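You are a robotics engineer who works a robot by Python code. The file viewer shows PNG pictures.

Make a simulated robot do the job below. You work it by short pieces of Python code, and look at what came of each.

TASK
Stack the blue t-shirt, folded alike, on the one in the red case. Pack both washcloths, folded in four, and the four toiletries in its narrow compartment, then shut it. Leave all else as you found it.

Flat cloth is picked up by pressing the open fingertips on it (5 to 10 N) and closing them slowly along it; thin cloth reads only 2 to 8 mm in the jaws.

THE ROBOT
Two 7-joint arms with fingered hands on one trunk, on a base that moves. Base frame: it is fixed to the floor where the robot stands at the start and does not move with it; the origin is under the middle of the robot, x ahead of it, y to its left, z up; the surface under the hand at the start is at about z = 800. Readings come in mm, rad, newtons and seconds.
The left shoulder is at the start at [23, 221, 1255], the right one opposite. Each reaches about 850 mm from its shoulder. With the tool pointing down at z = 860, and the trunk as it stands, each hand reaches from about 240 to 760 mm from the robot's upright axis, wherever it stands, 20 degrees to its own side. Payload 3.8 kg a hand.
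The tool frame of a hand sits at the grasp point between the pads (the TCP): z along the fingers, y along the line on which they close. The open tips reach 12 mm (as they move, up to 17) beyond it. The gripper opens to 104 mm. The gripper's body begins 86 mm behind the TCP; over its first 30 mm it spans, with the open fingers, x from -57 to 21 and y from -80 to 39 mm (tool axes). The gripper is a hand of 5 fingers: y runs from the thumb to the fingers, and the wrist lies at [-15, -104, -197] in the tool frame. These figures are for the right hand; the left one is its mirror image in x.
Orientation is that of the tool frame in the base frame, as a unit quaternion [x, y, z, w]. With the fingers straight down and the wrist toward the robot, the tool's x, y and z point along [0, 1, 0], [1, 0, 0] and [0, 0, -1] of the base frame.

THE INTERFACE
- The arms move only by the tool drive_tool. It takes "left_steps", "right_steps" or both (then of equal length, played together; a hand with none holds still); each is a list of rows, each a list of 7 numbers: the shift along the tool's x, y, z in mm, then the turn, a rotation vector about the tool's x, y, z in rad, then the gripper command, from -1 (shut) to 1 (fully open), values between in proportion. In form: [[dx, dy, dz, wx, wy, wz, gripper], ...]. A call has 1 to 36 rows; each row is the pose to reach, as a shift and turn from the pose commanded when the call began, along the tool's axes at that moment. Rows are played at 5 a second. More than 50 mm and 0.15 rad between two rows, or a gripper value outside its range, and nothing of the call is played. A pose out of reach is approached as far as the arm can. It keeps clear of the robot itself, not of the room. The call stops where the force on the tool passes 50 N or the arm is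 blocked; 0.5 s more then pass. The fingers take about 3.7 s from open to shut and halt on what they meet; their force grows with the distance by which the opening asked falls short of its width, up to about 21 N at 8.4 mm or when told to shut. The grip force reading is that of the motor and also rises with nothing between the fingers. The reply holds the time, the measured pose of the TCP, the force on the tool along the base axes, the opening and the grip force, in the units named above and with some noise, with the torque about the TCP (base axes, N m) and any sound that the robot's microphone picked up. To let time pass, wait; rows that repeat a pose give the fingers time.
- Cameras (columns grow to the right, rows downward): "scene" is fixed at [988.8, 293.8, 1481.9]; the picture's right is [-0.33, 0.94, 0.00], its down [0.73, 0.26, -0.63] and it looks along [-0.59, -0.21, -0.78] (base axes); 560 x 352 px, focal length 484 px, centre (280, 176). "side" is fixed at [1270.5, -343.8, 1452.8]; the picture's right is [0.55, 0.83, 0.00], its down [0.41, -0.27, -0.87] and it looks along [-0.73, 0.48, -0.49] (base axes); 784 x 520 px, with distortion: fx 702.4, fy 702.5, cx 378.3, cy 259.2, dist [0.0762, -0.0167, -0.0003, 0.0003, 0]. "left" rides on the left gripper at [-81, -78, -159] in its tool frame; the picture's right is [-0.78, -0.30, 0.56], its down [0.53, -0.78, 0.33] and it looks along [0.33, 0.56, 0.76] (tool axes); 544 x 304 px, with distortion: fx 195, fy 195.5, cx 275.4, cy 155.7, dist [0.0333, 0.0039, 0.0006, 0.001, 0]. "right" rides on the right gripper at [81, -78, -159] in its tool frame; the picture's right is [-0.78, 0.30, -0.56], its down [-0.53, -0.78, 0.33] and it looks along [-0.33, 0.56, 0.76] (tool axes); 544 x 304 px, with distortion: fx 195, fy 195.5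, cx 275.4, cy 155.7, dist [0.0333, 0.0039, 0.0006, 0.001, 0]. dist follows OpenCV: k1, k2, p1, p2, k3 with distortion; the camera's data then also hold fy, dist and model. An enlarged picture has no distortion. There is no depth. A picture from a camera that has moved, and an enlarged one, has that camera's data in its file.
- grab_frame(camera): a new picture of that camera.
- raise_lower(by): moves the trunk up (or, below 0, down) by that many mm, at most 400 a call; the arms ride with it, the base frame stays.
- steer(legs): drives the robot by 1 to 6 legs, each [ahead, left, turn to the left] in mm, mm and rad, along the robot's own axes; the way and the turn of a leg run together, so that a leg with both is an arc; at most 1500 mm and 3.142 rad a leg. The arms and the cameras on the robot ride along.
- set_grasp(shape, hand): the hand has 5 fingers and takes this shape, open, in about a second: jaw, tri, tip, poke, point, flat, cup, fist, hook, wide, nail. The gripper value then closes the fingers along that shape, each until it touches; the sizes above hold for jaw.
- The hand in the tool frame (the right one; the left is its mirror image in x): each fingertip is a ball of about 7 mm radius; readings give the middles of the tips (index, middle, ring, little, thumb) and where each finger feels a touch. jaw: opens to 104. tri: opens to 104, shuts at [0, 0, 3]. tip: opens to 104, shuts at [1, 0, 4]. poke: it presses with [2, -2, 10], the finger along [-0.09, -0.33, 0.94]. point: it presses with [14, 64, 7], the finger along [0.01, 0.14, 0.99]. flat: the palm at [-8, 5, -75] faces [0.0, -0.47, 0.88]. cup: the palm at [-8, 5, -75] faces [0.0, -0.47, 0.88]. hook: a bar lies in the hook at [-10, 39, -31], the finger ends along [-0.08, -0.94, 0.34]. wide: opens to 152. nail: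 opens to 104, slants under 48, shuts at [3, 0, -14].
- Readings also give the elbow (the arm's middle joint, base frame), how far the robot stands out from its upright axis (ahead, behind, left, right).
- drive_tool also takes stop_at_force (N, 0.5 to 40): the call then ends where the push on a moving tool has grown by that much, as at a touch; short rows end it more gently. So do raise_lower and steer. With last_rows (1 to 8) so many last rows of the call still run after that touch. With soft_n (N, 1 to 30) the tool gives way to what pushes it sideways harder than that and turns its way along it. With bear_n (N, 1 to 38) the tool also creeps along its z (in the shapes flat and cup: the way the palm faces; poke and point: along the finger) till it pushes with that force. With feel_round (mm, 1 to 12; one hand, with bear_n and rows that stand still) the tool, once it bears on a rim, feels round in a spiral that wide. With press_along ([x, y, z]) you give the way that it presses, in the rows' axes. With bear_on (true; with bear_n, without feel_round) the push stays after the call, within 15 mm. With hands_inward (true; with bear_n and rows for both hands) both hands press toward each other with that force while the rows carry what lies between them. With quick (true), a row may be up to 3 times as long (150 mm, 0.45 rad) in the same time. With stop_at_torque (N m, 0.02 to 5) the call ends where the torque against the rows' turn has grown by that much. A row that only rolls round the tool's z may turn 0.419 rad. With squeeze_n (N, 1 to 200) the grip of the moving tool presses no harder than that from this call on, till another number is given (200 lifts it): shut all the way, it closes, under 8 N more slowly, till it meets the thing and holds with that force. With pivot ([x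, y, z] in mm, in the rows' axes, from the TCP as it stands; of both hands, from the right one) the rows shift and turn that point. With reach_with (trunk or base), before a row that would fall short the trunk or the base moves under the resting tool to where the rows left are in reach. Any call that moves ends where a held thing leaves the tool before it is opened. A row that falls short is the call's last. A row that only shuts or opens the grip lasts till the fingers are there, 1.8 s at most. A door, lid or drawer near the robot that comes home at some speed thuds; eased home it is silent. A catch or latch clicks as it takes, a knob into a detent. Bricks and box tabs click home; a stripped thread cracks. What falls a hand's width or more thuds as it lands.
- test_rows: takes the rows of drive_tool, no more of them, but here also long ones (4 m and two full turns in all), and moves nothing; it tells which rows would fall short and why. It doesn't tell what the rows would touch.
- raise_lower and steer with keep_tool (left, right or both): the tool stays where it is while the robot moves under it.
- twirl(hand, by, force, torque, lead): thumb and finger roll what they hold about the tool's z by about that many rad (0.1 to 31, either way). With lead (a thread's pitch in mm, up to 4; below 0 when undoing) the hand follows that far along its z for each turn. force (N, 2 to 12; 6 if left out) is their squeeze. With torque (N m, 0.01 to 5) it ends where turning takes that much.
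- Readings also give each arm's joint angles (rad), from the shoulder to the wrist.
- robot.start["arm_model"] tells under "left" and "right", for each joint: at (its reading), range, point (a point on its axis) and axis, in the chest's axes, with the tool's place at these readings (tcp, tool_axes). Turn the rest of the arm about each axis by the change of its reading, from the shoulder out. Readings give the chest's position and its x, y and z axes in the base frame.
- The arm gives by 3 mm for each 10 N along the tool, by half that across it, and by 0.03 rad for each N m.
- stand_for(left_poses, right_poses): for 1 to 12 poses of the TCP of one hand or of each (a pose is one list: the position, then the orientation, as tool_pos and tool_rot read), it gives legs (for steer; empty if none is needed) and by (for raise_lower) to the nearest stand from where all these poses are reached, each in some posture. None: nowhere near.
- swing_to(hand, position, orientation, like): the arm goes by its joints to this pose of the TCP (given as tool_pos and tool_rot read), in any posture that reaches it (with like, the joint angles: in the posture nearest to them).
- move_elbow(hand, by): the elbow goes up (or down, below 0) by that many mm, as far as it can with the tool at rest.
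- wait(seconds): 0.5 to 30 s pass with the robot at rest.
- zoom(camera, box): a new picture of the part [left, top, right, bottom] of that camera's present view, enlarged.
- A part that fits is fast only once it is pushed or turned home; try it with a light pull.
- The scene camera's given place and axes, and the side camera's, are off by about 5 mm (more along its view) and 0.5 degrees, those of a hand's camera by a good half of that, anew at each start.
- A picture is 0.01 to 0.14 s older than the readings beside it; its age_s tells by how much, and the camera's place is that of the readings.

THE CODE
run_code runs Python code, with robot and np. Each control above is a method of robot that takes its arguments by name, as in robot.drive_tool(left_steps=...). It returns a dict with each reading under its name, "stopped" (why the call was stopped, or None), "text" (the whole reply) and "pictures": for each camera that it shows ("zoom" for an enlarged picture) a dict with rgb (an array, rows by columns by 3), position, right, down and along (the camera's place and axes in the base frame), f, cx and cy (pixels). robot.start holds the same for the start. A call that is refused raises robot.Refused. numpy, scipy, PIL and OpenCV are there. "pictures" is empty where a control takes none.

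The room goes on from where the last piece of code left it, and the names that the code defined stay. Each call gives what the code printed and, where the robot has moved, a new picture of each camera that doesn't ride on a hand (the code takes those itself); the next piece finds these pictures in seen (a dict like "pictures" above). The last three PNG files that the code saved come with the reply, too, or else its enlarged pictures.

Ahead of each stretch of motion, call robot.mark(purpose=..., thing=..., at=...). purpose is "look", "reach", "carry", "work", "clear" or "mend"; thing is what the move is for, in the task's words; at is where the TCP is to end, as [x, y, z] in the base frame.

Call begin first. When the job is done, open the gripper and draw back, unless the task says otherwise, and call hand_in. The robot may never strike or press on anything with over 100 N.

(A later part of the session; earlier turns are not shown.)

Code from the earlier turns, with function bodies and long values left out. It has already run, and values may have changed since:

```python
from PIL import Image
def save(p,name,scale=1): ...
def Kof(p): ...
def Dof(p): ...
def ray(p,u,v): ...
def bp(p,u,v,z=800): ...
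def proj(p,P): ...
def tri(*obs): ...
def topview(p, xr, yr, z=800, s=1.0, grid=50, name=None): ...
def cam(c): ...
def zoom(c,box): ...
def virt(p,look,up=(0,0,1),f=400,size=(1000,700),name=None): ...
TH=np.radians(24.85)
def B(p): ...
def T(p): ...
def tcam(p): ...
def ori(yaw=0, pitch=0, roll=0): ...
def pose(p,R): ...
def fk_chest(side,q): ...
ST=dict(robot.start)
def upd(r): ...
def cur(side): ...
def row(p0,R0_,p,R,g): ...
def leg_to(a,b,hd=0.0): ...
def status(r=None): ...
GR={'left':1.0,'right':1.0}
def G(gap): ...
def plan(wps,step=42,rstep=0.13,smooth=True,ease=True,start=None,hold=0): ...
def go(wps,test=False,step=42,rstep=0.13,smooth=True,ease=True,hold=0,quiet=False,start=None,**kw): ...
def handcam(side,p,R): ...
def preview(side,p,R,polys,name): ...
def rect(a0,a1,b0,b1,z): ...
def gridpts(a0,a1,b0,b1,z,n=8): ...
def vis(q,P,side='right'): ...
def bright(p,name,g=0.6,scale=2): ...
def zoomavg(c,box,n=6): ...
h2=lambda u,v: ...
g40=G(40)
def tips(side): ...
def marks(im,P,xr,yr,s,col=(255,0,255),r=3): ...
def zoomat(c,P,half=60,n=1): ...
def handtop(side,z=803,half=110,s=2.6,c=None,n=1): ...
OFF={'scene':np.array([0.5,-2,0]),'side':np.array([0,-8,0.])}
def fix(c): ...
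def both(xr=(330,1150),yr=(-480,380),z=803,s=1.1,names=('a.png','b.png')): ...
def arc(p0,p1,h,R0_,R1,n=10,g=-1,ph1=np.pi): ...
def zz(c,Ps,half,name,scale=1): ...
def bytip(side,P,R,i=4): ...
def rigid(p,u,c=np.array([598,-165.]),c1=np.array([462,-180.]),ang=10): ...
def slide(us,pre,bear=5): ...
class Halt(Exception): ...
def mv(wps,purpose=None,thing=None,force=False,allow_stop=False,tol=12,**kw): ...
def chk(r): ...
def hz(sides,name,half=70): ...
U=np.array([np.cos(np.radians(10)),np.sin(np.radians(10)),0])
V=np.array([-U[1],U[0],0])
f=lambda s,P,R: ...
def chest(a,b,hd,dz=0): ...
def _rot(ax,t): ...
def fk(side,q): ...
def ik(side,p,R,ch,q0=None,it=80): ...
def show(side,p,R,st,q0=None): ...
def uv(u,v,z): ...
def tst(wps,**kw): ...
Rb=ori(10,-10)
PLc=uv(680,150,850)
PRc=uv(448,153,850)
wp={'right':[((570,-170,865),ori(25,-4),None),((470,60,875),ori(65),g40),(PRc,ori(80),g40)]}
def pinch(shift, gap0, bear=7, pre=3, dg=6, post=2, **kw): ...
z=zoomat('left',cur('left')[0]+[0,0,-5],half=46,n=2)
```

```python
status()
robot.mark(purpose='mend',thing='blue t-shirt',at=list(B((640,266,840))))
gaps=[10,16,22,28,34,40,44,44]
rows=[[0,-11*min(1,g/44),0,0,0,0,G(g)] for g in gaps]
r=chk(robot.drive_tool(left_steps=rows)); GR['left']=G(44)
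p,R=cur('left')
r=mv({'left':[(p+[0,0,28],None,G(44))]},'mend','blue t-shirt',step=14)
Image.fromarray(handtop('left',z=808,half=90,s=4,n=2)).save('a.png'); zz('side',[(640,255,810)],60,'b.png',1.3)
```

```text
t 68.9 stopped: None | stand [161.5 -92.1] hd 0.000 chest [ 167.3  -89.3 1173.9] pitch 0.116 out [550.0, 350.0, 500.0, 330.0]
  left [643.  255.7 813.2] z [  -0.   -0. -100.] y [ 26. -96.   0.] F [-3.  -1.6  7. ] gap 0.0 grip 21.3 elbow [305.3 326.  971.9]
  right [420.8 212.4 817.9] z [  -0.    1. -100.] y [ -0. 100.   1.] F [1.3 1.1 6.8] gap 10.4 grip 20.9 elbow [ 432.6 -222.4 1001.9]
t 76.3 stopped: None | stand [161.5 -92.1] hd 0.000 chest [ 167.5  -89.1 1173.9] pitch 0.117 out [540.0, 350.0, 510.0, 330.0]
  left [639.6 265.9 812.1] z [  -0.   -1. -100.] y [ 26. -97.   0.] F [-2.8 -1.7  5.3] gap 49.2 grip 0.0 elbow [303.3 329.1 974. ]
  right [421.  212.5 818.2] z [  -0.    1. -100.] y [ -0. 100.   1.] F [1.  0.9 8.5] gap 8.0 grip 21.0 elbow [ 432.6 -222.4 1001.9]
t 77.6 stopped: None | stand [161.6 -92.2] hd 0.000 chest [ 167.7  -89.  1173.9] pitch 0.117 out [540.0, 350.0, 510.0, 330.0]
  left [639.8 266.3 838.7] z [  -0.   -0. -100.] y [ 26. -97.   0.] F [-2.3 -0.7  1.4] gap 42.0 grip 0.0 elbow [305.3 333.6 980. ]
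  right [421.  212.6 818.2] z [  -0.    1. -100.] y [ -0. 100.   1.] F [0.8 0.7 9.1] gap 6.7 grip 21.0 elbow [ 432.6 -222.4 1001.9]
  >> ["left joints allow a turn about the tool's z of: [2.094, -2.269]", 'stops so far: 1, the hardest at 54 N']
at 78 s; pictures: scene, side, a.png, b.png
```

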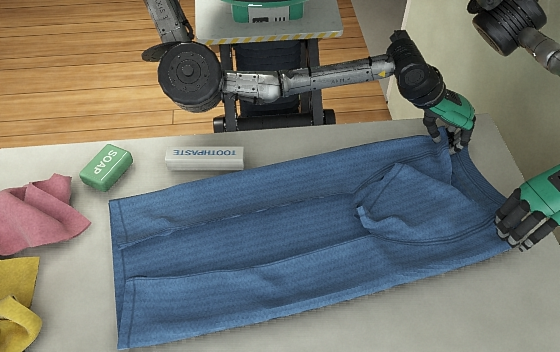

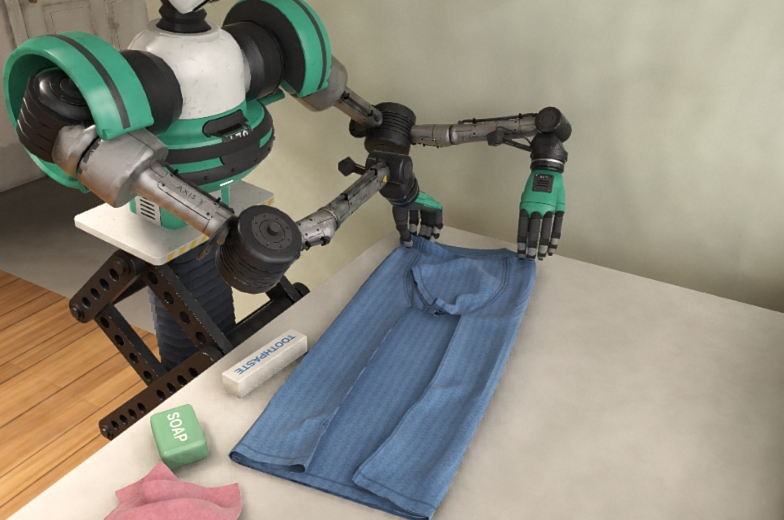

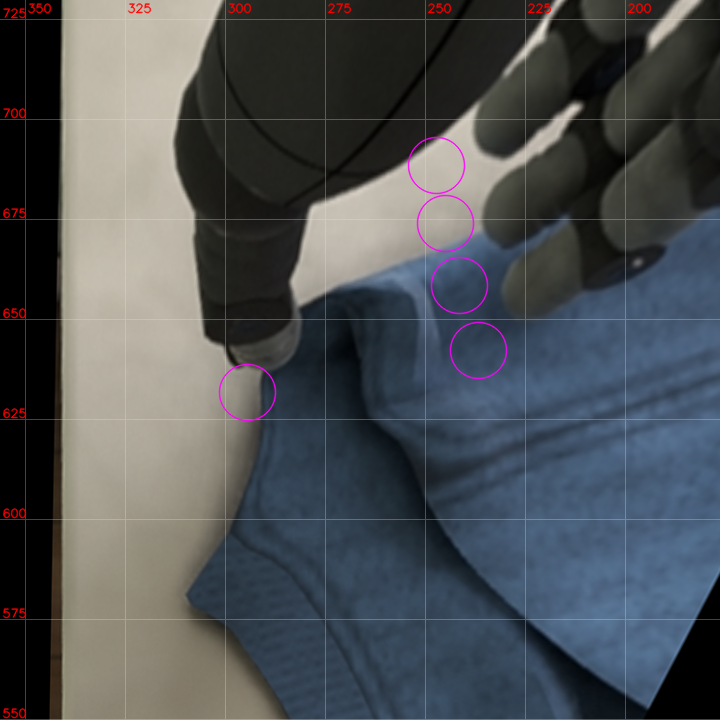

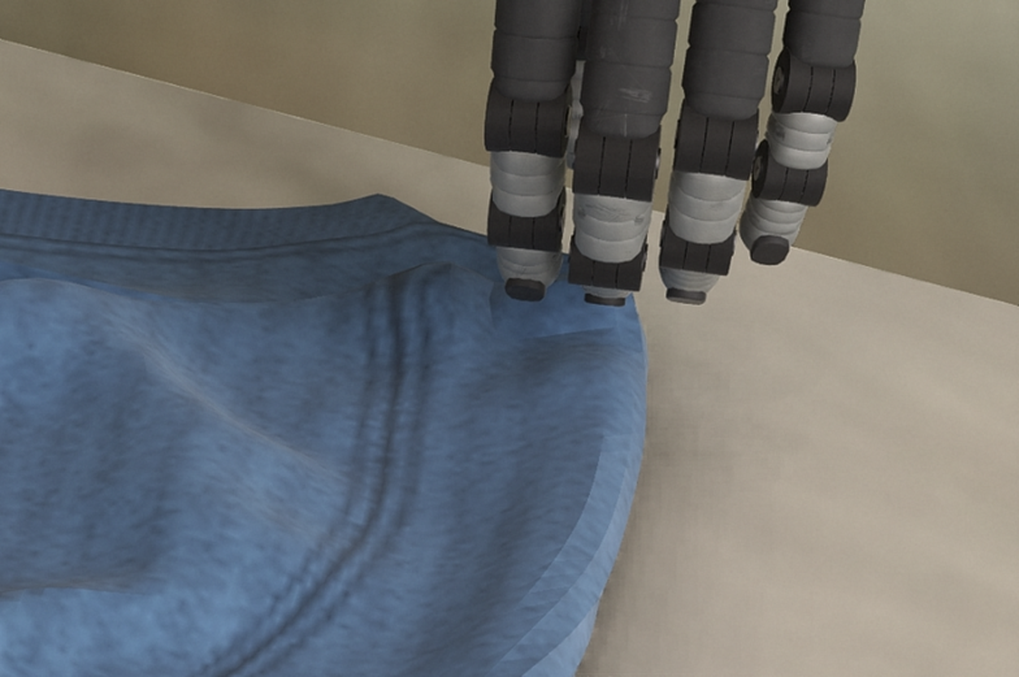

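```python
Rl=ori(-77,4)
r=mv({'left':[((645,257,830),Rl,G(56)),((645,257,819),Rl,G(56))]},'mend','blue t-shirt',step=6,ease=False)
print(tips('left'))
robot.mark(purpose='mend',thing='blue t-shirt',at=list(B((648,243,814))))
r=pinch({'left':12},56,bear=8)
print(ST['left_fingertips'])
z=zoomat('left',cur('left')[0]+[0,0,-5],half=70,n=1); bright(z,'a.png',0.8); zz('side',[(640,245,810)],60,'b.png',1.3)
```

```text
t 79.0 stopped: None | stand [161.6 -92.2] hd 0.000 chest [ 167.8  -89.1 1173.9] pitch 0.117 out [550.0, 350.0, 520.0, 330.0]
  left [645.2 256.9 819.1] z [   2.   -7. -100.] y [ 22. -97.   7.] F [-2.4 -0.3  1.7] gap 55.3 grip 0.0 elbow [309.3 325.  973. ]
  right [421.1 212.6 818.3] z [  -0.    1. -100.] y [ -0. 100.   1.] F [1.  0.4 8.9] gap 6.7 grip 20.9 elbow [ 432.6 -222.4 1001.9]
  >> ["left joints allow a turn about the tool's z of: [1.92, -2.094]", 'stops so far: 1, the hardest at 54 N']
[[646.7 221.3 817.7]
 [664.2 224.9 817.1]
 [679.6 227.9 822. ]
 [694.3 229.7 833.9]
 [638.1 290.6 812.7]]
t 82.1 stopped: None | stand [161.6 -92. ] hd 0.000 chest [ 166.9  -89.3 1173.9] pitch 0.116 out [550.0, 350.0, 510.0, 330.0]
  left [648.2 245.1 811.6] z [   2.   -7. -100.] y [ 22. -97.   7.] F [-4.4  0.4  9.5] gap 14.1 grip 21.1 elbow [311.3 319.8 969. ]
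  right [420.9 212.4 818.3] z [  -0.    1. -100.] y [  0. 100.   1.] F [1.8 1.1 8.5] gap 6.7 grip 20.7 elbow [ 432.6 -222.4 1001.9]
  >> []
[[-5.7, 15.1, 3.2], [11.9, 15.3, 4.3], [26.8, 10.4, -0.3], [41.8, 11.9, -12.6], [-2.8, -1.6, -1.8]]
at 82 s; pictures: scene, side, a.png, b.png
```

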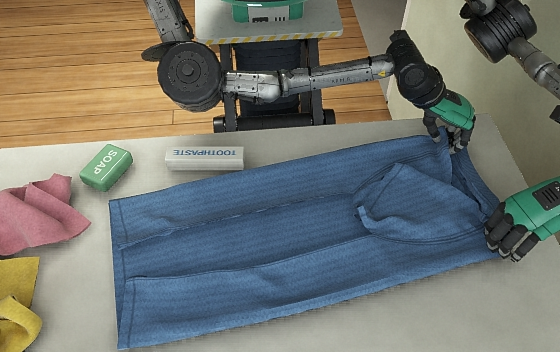

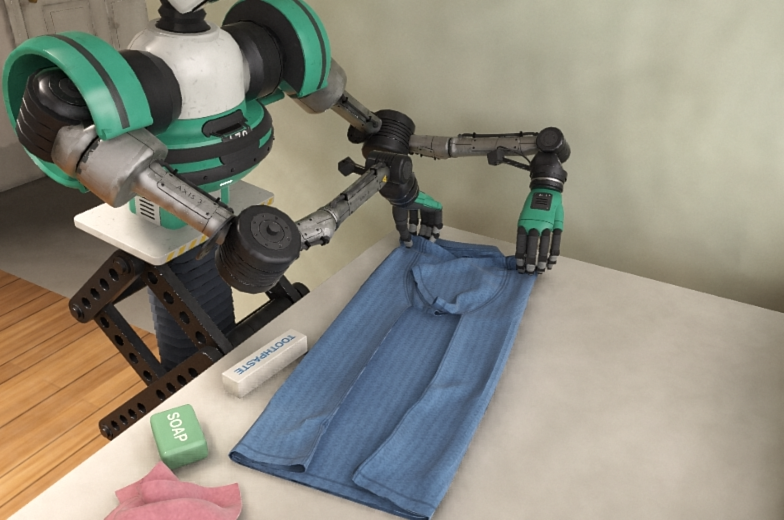

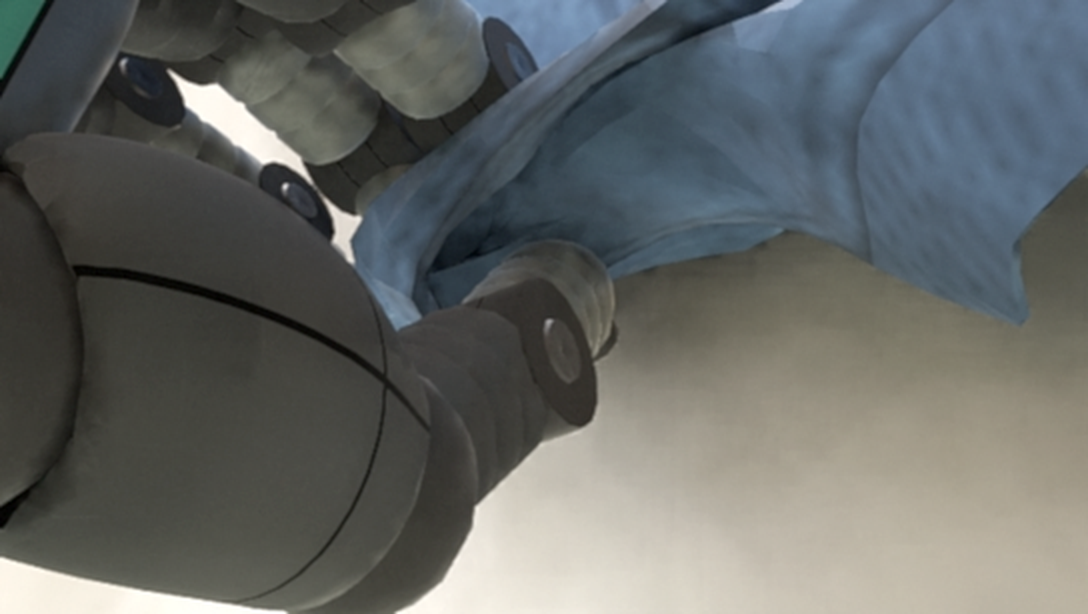

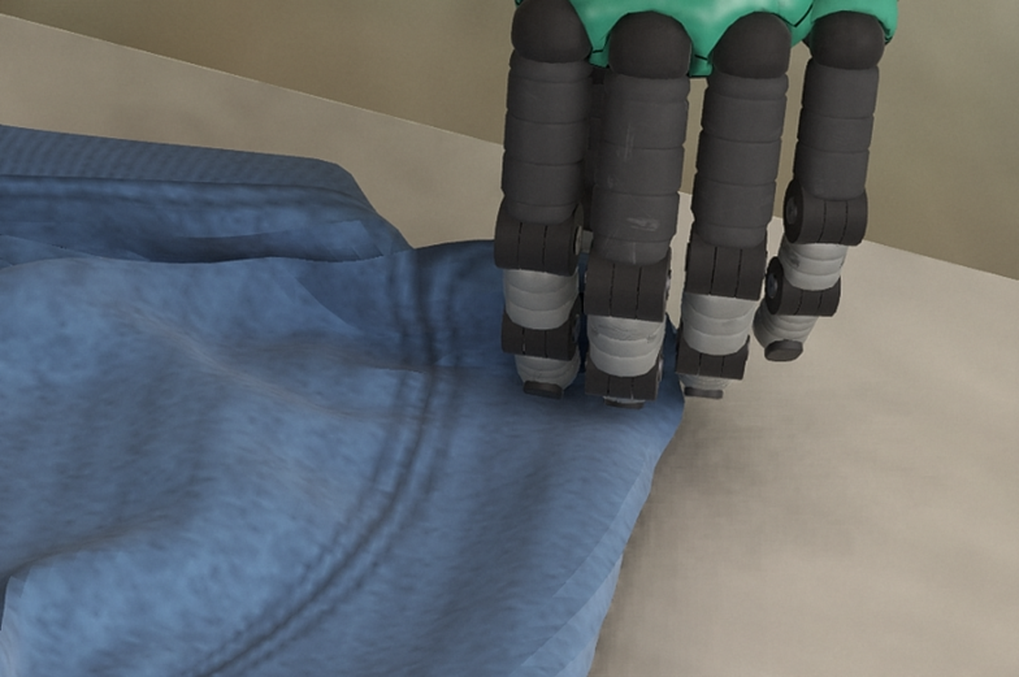

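```python
pL_,RL_=cur('left'); pR_,RR_=cur('right')
eL=uv(679,-398,846); eR=uv(449,-416,852)
wp={'left':arc(pL_,eL,195,RL_,ori(-68,0),n=12),'right':arc(pR_,eR,195,RR_,ori(85,10),n=12)}
tst(wp,step=32)
r=mv(wp,'work','blue t-shirt',step=32)
sc1,sd1=both(xr=(330,900),yr=(-520,200),z=812,s=1.5)
```

```text
24 rows; every row is in reach
t 87.7 stopped: None | stand [161.5 -92.1] hd 0.000 chest [ 167.7  -88.9 1174.2] pitch 0.117 out [640.0, 350.0, 340.0, 580.0]
  left [ 738.7 -274.9  839.7] z [  -0.   -0. -100.] y [ 38. -93.   0.] F [-3.  -0.7  2.1] gap 7.4 grip 20.9 elbow [ 472.8   47.7 1079. ]
  right [ 515.2 -331.9  851.9] z [  1.  16. -99.] y [ 8. 98. 16.] F [1.1 0.  0.7] gap 6.3 grip 20.9 elbow [ 242.1 -600.3 1146. ]
  >> ["left joints allow a turn about the tool's z of: [0.175, -1.222]", "right joints allow a turn about the tool's z of: [0.698, -2.443]", 'stops so far: 1, the hardest at 54 N']
at 88 s; pictures: scene, side, a.png, b.png
```

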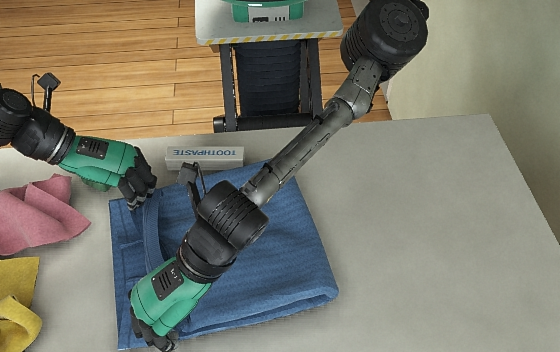

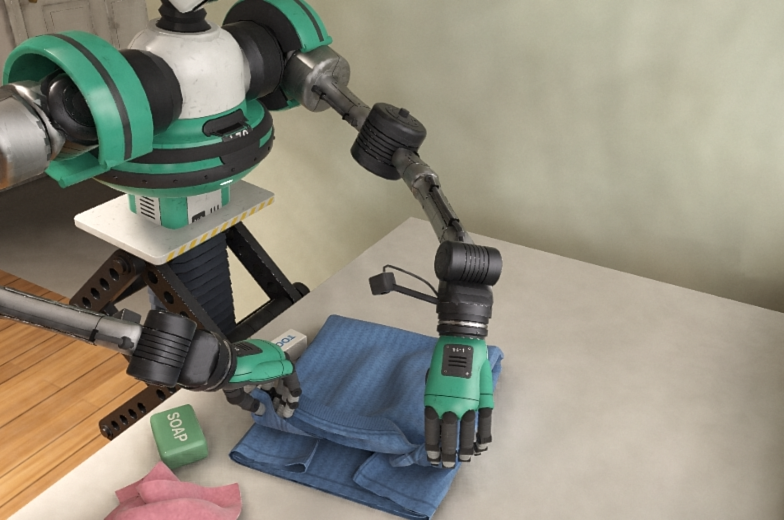

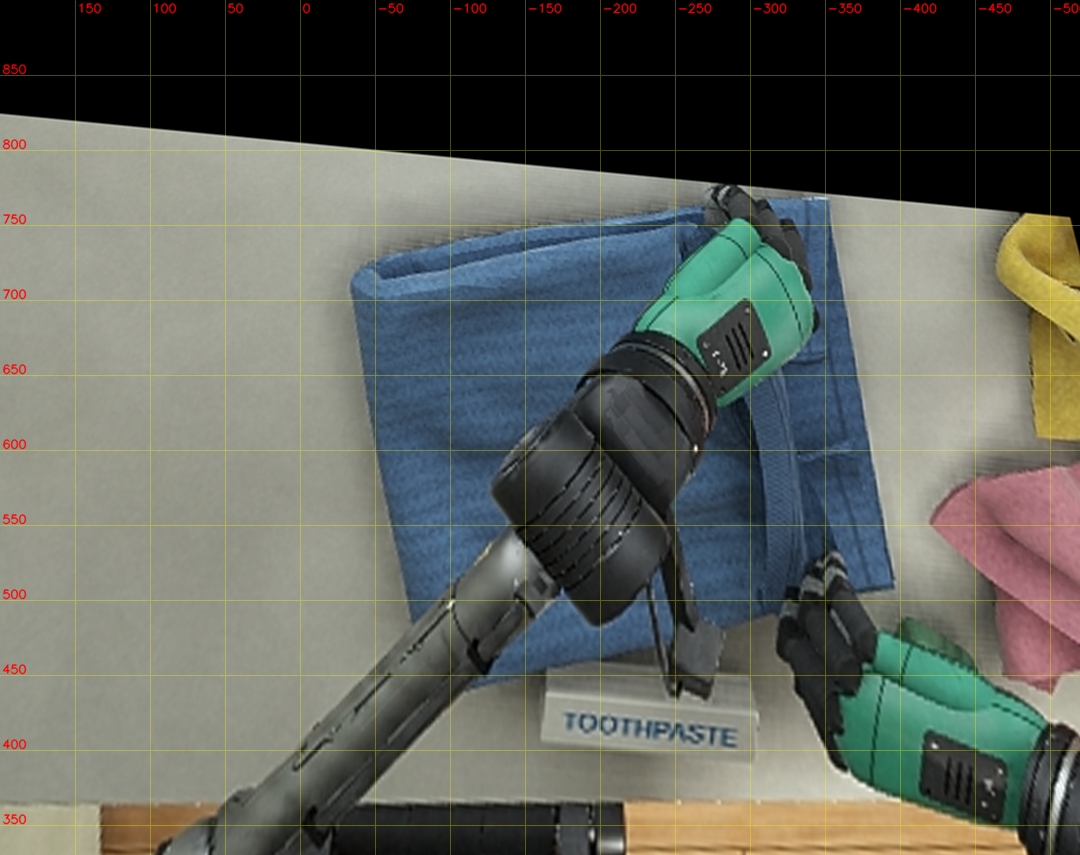

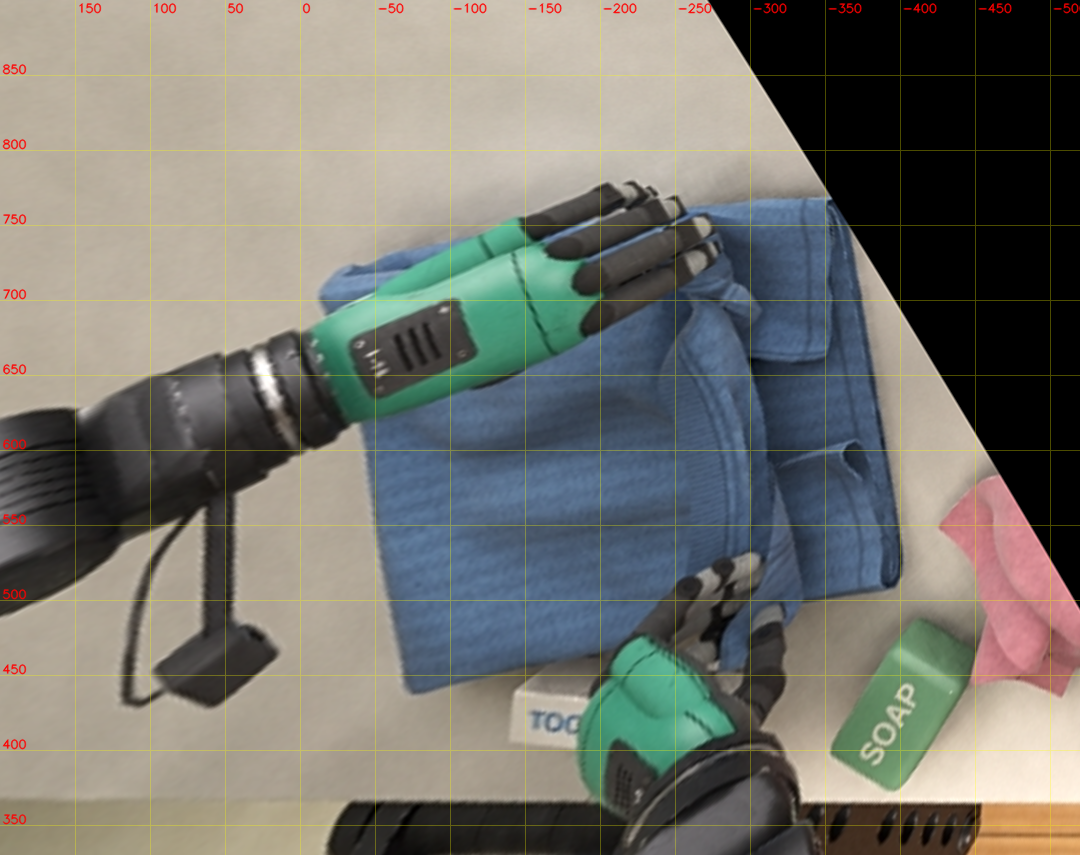

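```python
za=zoomavg('scene',[180,20,370,140],1); zb=zoomavg('side',[190,210,370,330],1)
save(za,'a.png',1.6); save(zb,'b.png',1.2)
for st in [(115,-220,-35,-82),(105,-200,-35,-82),(105,-180,-40,-82)]:
    print(st); show('left',uv(680,-530,835),ori(-70,12),st); show('right',uv(448,-540,835),ori(75,-12),st,q0=ST['right_joint angles'])
    show('left',uv(675,-450,815),ori(-80),st); show('right',uv(455,-450,820),ori(-60),st)
```

```text
(115, -220, -35, -82)
left err 0 q [ 36.  22.  -9.  79.  50. -63. -33.] elbow [469. -68. 946.] wrist [ 727. -264. 1006.] d 516
right err 0 q [ 66.  12. -67.  75.  78. -81. -56.] elbow [ 216. -604. 1033.] wrist [ 533. -517. 1050.] d 529
left err 0 q [ 33.  29.  -9.  81.  56. -77. -42.] elbow [476. -33. 954.] wrist [ 740. -220. 1012.] d 510
right err 0 q [  19.  -21.  -49.   89.  -41. -100.   65.] elbow [ 160. -367.  916.] wrist [ 461. -281. 1017.] d 484
(105, -200, -35, -82)
left err 0 q [ 40.  20. -11.  73.  49. -62. -34.] elbow [467. -68. 954.] wrist [ 727. -264. 1006.] d 533
right err 0 q [ 68.  12. -66.  70.  79. -82. -60.] elbow [ 211. -583. 1038.] wrist [ 533. -517. 1050.] d 542
left err 0 q [ 38.  27. -11.  76.  54. -76. -42.] elbow [474. -33. 960.] wrist [ 740. -220. 1012.] d 526
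right err 0 q [ 20. -21. -46.  88. -40. -98.  63.] elbow [ 155. -352.  917.] wrist [ 461. -281. 1017.] d 487
(105, -180, -40, -82)
left err 0 q [ 36.  23.  -7.  77.  48. -62. -32.] elbow [475. -59. 949.] wrist [ 727. -264. 1006.] d 524
right err 0 q [ 70.   4. -67.  60.  80. -83. -66.] elbow [ 206. -547. 1048.] wrist [ 534. -517. 1050.] d 566
left err 0 q [ 34.  30.  -7.  79.  54. -75. -40.] elbow [483. -22. 956.] wrist [ 740. -220. 1012.] d 516
right err 0 q [ 23. -21. -48.  85. -36. -97.  62.] elbow [ 152. -343.  922.] wrist [ 461. -281. 1017.] d 497
at 88 s; pictures: a.png, b.png
```

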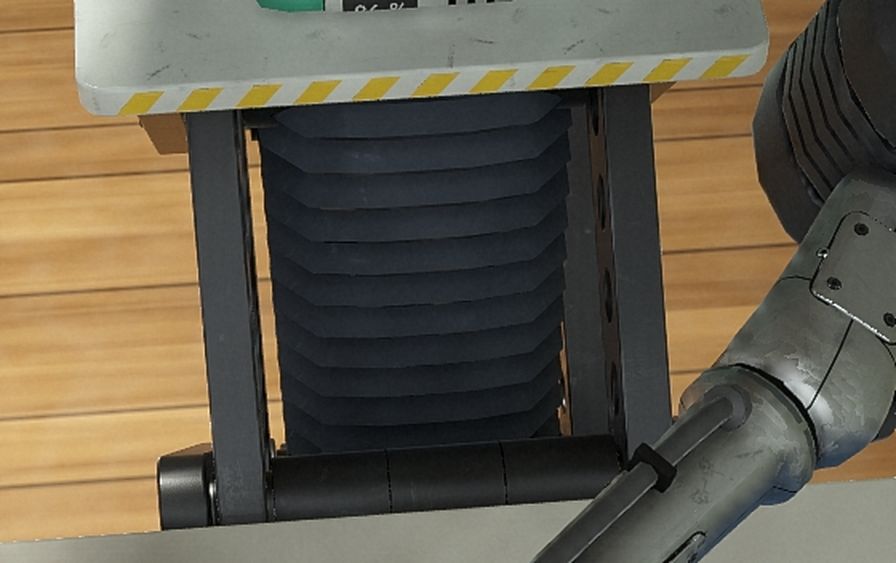

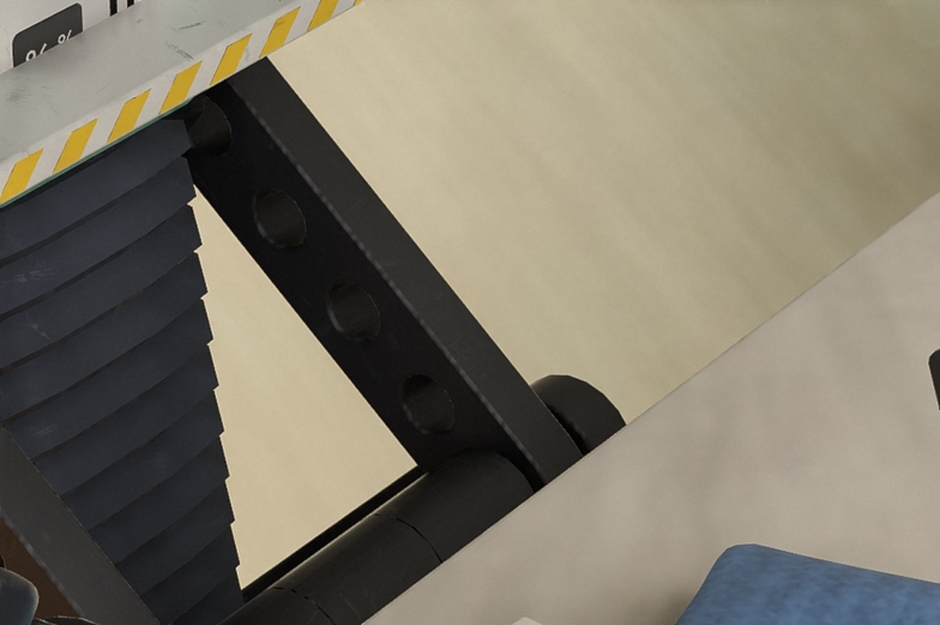

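```python
def legs_to(*stands):
    keep=ST['robot x, y, heading']; out=[]
    for a,b,hd in stands:
        out.append(leg_to(a,b,np.radians(hd))); ST['robot x, y, heading']=list(B((a,b,0))[:2])+[TH+np.radians(hd)]
    ST['robot x, y, heading']=keep; return out
lg=legs_to((120,-190,-2),(105,-200,-35)); print(lg)
robot.mark(purpose='work',thing='blue t-shirt',at=[float(x) for x in B(cur('left')[0])])
r=chk(robot.steer(legs=lg,keep_tool='both')); print(r['text'])
sc1,sd1=both(xr=(330,900),yr=(-520,200),z=815,s=1.5)
```

```text
[[-39.846970449603056, -98.59196984715646, -0.03519226591929564], [-11.206057562409647, -14.441592229489245, -0.5759586531581287]]
t 95.4 stopped: None | stand [ 109.5 -195.5] hd -0.609 chest [ 111.6 -200.  1173.8] pitch 0.118 out [620.0, 370.0, 540.0, 340.0]
  left [ 739.3 -273.5  839.2] z [  -1.    0. -100.] y [ 38. -93.  -0.] F [-1.9 -0.2  1.3] gap 7.4 grip 20.9 elbow [ 520.1   89.8 1087.1]
  right [ 515.8 -332.4  852.1] z [  1.  16. -99.] y [ 9. 98. 16.] F [ 1.  -0.5  0.9] gap 6.3 grip 21.4 elbow [ 205.4 -570.  1017. ]
time: 95.4
left_tool_pos: [785.8, 62.5, 839.2]
left_tool_rot: [0.917, 0.399, -0.003, 0.0]
left_wrist_force: [-1.6, -1.0, 1.3]
left_wrist_torque: [0.13, -0.07, 0.02]
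left_finger_gap: 7.4
left_gripper_force: 20.9
left_shape: jaw
left_fingertips: [[-5.5, 15.1, 3.6], [10.5, 11.7, 3.5], [27.3, 6.9, 0.7], [43.5, 8.1, -12.4], [-2.8, -2.8, 0.3]]
left_joint angles: [1.044, 1.108, -1.11, 1.566, 1.442, -0.81, -0.23]
left_elbow: [434.2, 300.1, 1087.1]
right_tool_pos: [607.7, -84.9, 852.1]
right_tool_rot: [-0.171, 0.982, 0.08, -0.015]
right_wrist_force: [1.1, 0.0, 0.9]
right_wrist_torque: [0.01, 0.01, 0.0]
right_finger_gap: 6.3
right_gripper_force: 21.4
right_shape: jaw
right_fingertips: [[5.9, 11.9, 4.3], [-11.4, 12.6, 4.1], [-26.6, 4.9, 0.5], [-42.2, 7.5, -11.9], [1.2, -2.3, 0.3]]
right_joint angles: [1.1, 0.192, -1.171, 1.337, 1.674, -1.302, -1.161]
right_elbow: [425.9, -430.9, 1017.0]
trunk travel left (down, up): [-246.0, 211.0]
robot x, y, heading: [181.5, -131.4, -0.175]
stands out: [620.0, 370.0, 540.0, 340.0]
chest position: [185.3, -134.6, 1173.8]
chest axes: [[0.9783, -0.1706, -0.1177], [0.1718, 0.9851, 0.0], [0.116, -0.0203, 0.993]]
stops so far: 1, the hardest at 54 N
at 95 s; pictures: scene, side, a.png, b.png
```

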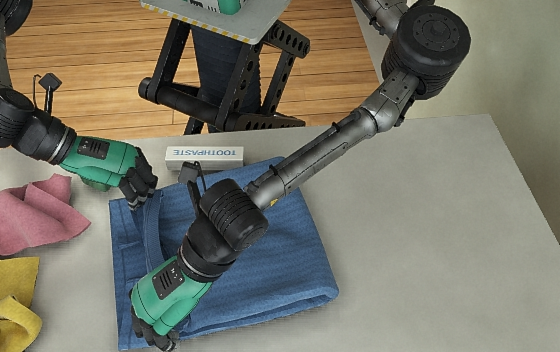

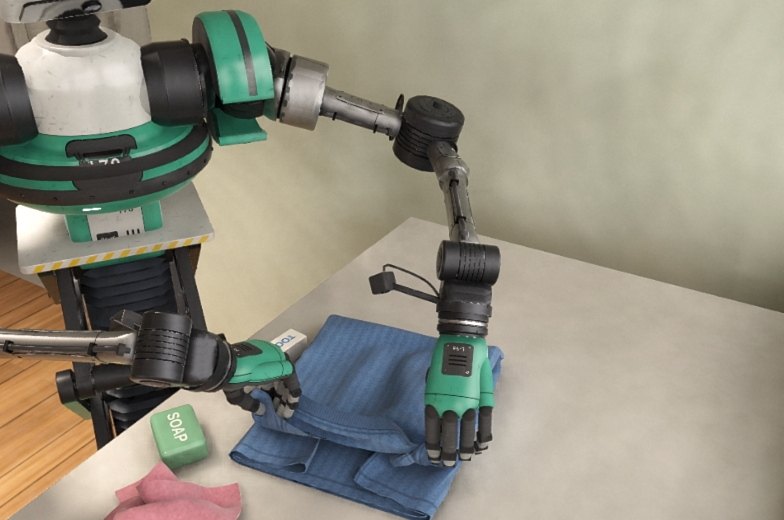

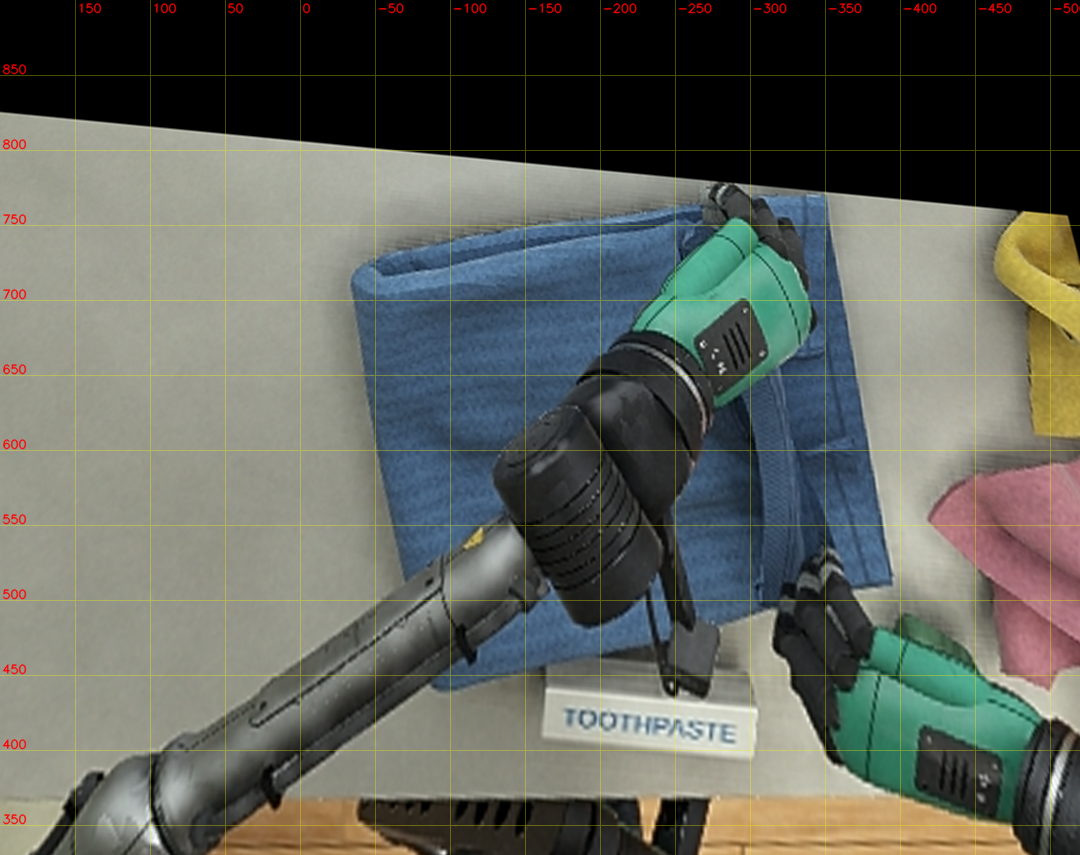

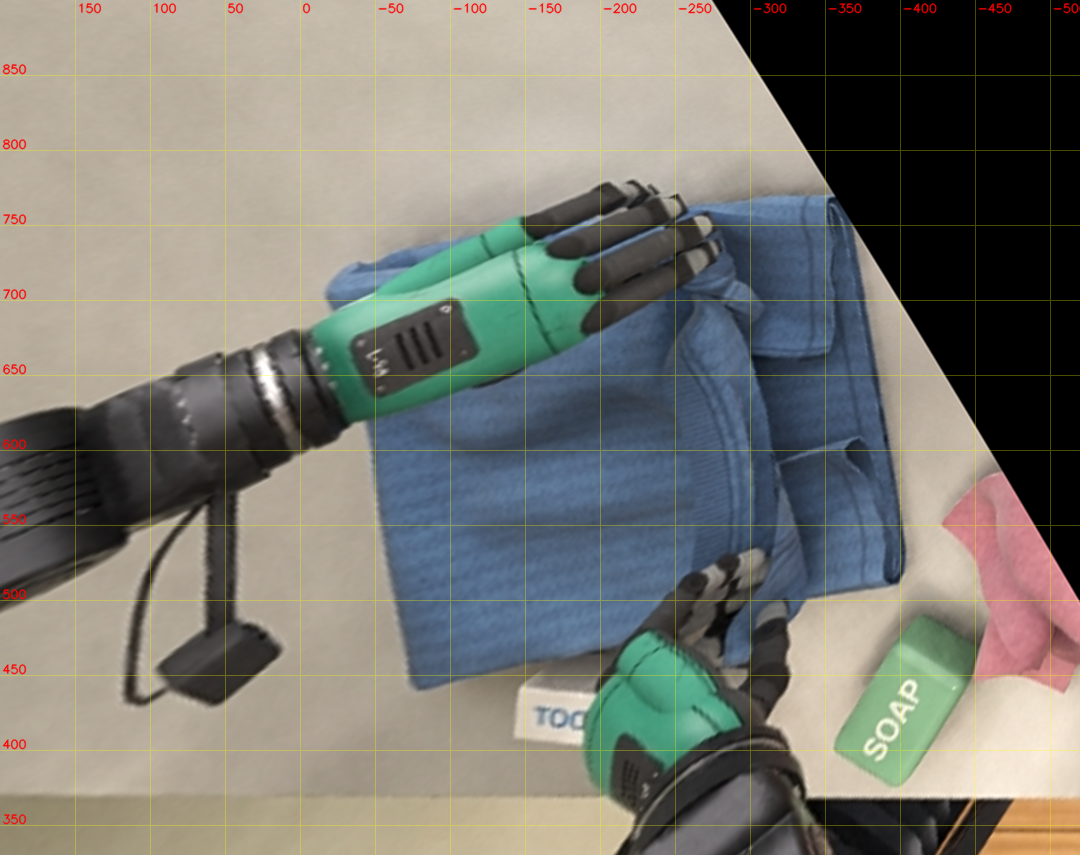

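```python
pL_,RL_=cur('left'); pR_,RR_=cur('right')
wp={'left':[(uv(681,-404,838),ori(-72,-40),-1)],'right':[(uv(450,-424,845),ori(90,38),-1)]}
r=mv(wp,'work','blue t-shirt',step=10,rstep=0.1)
wp={'left':[(uv(681,-412,843),None,G(20)),(uv(681,-425,852),None,G(44))],'right':[(uv(450,-432,850),None,G(20)),(uv(450,-445,858),None,G(44))]}
r=mv(wp,'work','blue t-shirt',step=4,ease=False,hold=2)
zz('side',[(620,-300,820)],135,'a.png',1.5); zz('scene',[(620,-300,820)],110,'b.png',1.8)
```

```text
t 97.4 stopped: None | stand [ 109.5 -195.5] hd -0.609 chest [ 111.4 -200.1 1173.8] pitch 0.118 out [660.0, 370.0, 420.0, 340.0]
  left [ 740.9 -279.6  838. ] z [-20.  61. -77.] y [ 24. -73. -64.] F [-1.5 -1.1  0.7] gap 7.2 grip 21.5 elbow [ 550.7  -74.4 1094. ]
  right [ 517.4 -339.3  845. ] z [  1.  61. -79.] y [ 0. 79. 61.] F [ 0.7 -0.8  0.4] gap 6.1 grip 21.0 elbow [ 205.3 -537.2  987.1]
  >> ["left joints allow a turn about the tool's z of: [0.349, -1.92]", "right joints allow a turn about the tool's z of: [4.538, -0.524]", 'stops so far: 1, the hardest at 54 N']
t 99.5 stopped: None | stand [ 109.5 -195.5] hd -0.609 chest [ 111.4 -199.7 1173.8] pitch 0.117 out [680.0, 370.0, 400.0, 340.0]
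  left [ 744.5 -300.2  852.1] z [-19.  61. -77.] y [ 24. -73. -64.] F [-0.8 -0.2  1. ] gap 42.0 grip 0.0 elbow [ 548.8  -99.8 1101.9]
  right [ 519.9 -360.2  857.9] z [  0.  61. -79.] y [ 0. 79. 61.] F [ 0.  -0.9  0. ] gap 42.6 grip 0.1 elbow [ 208.9 -544.2  996.2]
  >> ['left_mean force: [-0.62, -0.64, 0.74]', 'right_mean force: [0.48, -0.61, 0.11]', "left joints allow a turn about the tool's z of: [0.175, -1.745]", "right joints allow a turn about the tool's z of: [4.538, -0.524]", 'stops so far: 1, the hardest at 54 N']
at 100 s; pictures: scene, side, a.png, b.png
```

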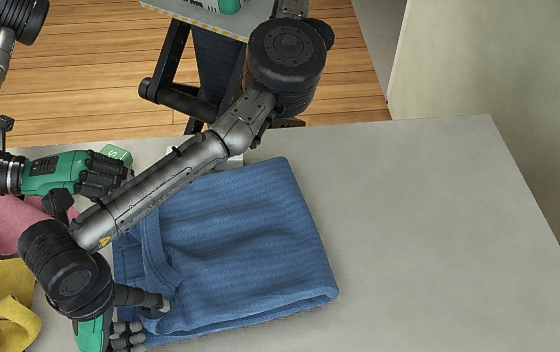

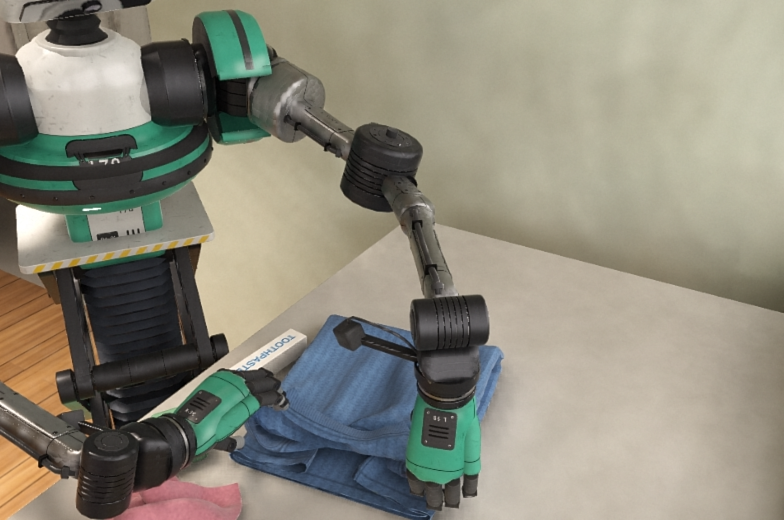

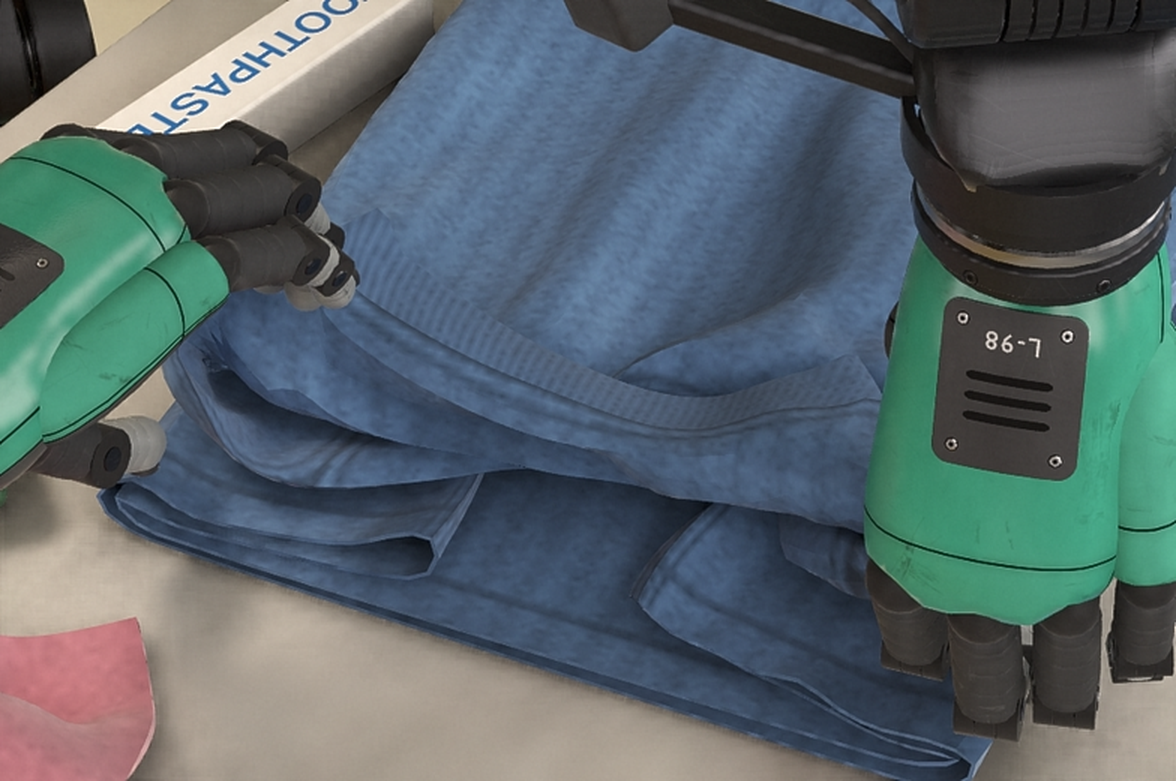

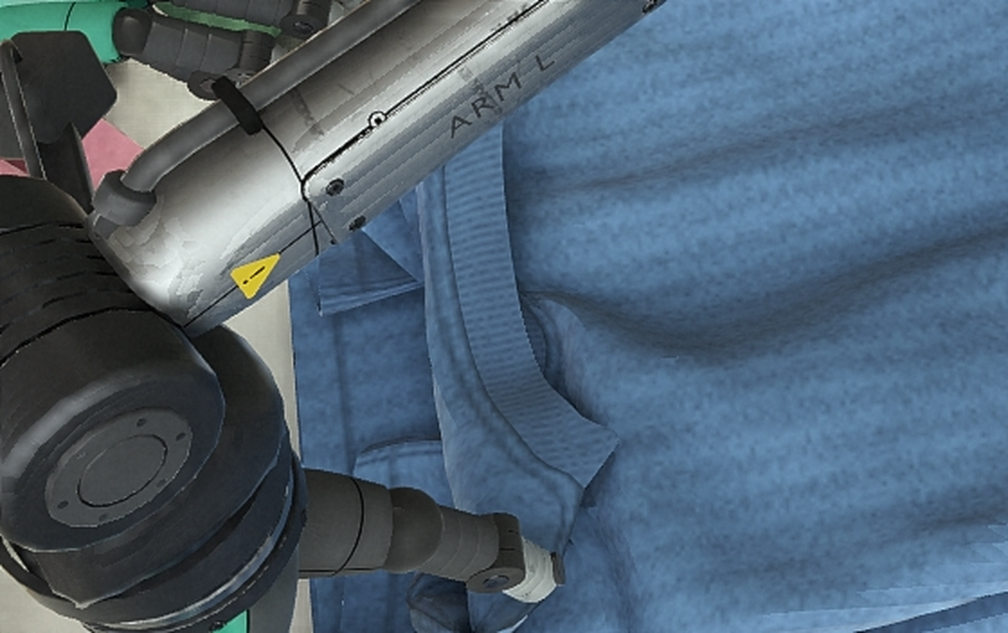

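```python
def zfix(c,P,half):
    z=zoomat(c,P,half=half); z['position']=z['position']+OFF.get(c,0); return z
za=zfix('side',(620,-300,820),135); zb=zfix('scene',(620,-300,820),110)
X,e=tri((za,862/1.5,355/1.5),(zb,620/1.8,440/1.8)); print('far tip',X,e,X@U,X@V)
X,e=tri((za,618/1.5,372/1.5),(zb,522/1.8,292/1.8)); print('front neck',X,e,X@U,X@V)
for z in (825,835,845): X=bp(za,380/1.5,210/1.5,z); print('near tip',X,X@U,X@V)
Image.fromarray(np.hstack([handtop('left',z=825,half=120,s=2.4),handtop('right',z=825,half=120,s=2.4)])).save('a.png')
print(tips('left'),tips('right'))
```

```text
far tip [ 682.2 -258.1  840.8] [0.5, 0.5] 626.971068294284 -372.624786547375
front neck [ 620.3 -293.7  833. ] [1.1, 1.1] 559.8319631280999 -396.95388815921996
near tip [ 511.4 -264.7  825. ] 457.6717535599096 -349.45388465079714
near tip [ 519.3 -274.1  835. ] 463.8380224280315 -360.0713755354051
near tip [ 527.2 -283.4  845. ] 470.00429129615327 -370.6888664200131
[[ 745.1 -320.6  830.8]
 [ 761.2 -315.5  830.3]
 [ 777.5 -312.4  833.6]
 [ 793.1 -317.2  842.2]
 [ 737.3 -276.2  869.5]] [[ 513.7 -334.8  872.4]
 [ 530.6 -334.6  872.6]
 [ 547.5 -337.1  875.3]
 [ 562.3 -342.8  887.2]
 [ 519.8 -382.1  836.8]]
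at 100 s; pictures: a.png
```

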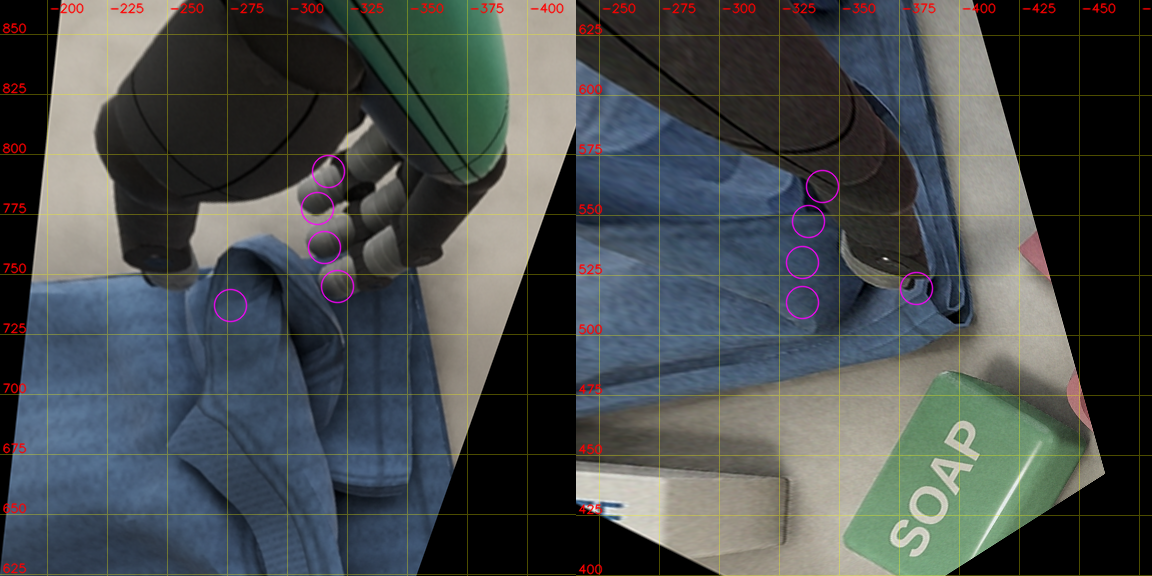

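```python
g70=G(70)
def tipat(side,P,R,which,gap):
    off={'thumb':np.array([0,-(gap/2+7.5),2.7]),'middle':np.array([11*(1 if side=='left' else -1),gap/2+7.5,4]),'index':np.array([-6*(1 if side=='left' else -1),gap/2+7.5,3.5])}[which]
    return (np.asarray(P,float)-R@off,R,G(gap))
RLs=ori(-75,24); RRs=ori(85,-22)
wp={'left':[(uv(681,-432,885),ori(-73,-25),G(55)),tipat('left',uv(660,-352,868),ori(-75,15),'thumb',70),tipat('left',uv(655,-350,830),RLs,'thumb',70)],
    'right':[(uv(455,-450,892),ori(88,24),G(55)),tipat('right',uv(474,-356,876),ori(86,-14),'middle',70),tipat('right',uv(474,-352,834),RRs,'middle',70)]}
r=mv(wp,'work','blue t-shirt',step=26,rstep=0.125)
wp={'left':[tipat('left',uv(657,-390,828),RLs,'thumb',70),tipat('left',uv(662,-440,824),RLs,'thumb',70),tipat('left',uv(666,-490,823),RLs,'thumb',70),tipat('left',uv(668,-520,830),RLs,'thumb',70)],
    'right':[tipat('right',uv(473,-390,832),RRs,'middle',70),tipat('right',uv(469,-440,828),RRs,'middle',70),tipat('right',uv(466,-490,827),RRs,'middle',70),tipat('right',uv(464,-520,836),RRs,'middle',70)]}
tst(wp,step=16)
zz('side',[(620,-300,820)],135,'a.png',1.5)
```

```text
t 102.2 stopped: None | stand [ 109.5 -195.5] hd -0.609 chest [ 111.4 -199.6 1173.7] pitch 0.117 out [600.0, 370.0, 560.0, 340.0]
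  left [ 715.3 -266.9  849.8] z [ 10. -39. -91.] y [ 24. -88.  40.] F [-1.7  0.2  0.5] gap 71.1 grip 0.0 elbow [ 481.1  146.4 1088. ]
  right [ 514.  -300.6  854.3] z [ -3. -37. -93.] y [  8.  93. -37.] F [-0.1 -1.1  0.9] gap 71.1 grip 0.0 elbow [ 267.6 -528.4 1078.8]
  >> ["left joints allow a turn about the tool's z of: [2.618, -0.175]", "right joints allow a turn about the tool's z of: [2.443, -0.698]", 'stops so far: 1, the hardest at 54 N']
12 rows; every row is in reach
at 102 s; pictures: scene, side, a.png
```

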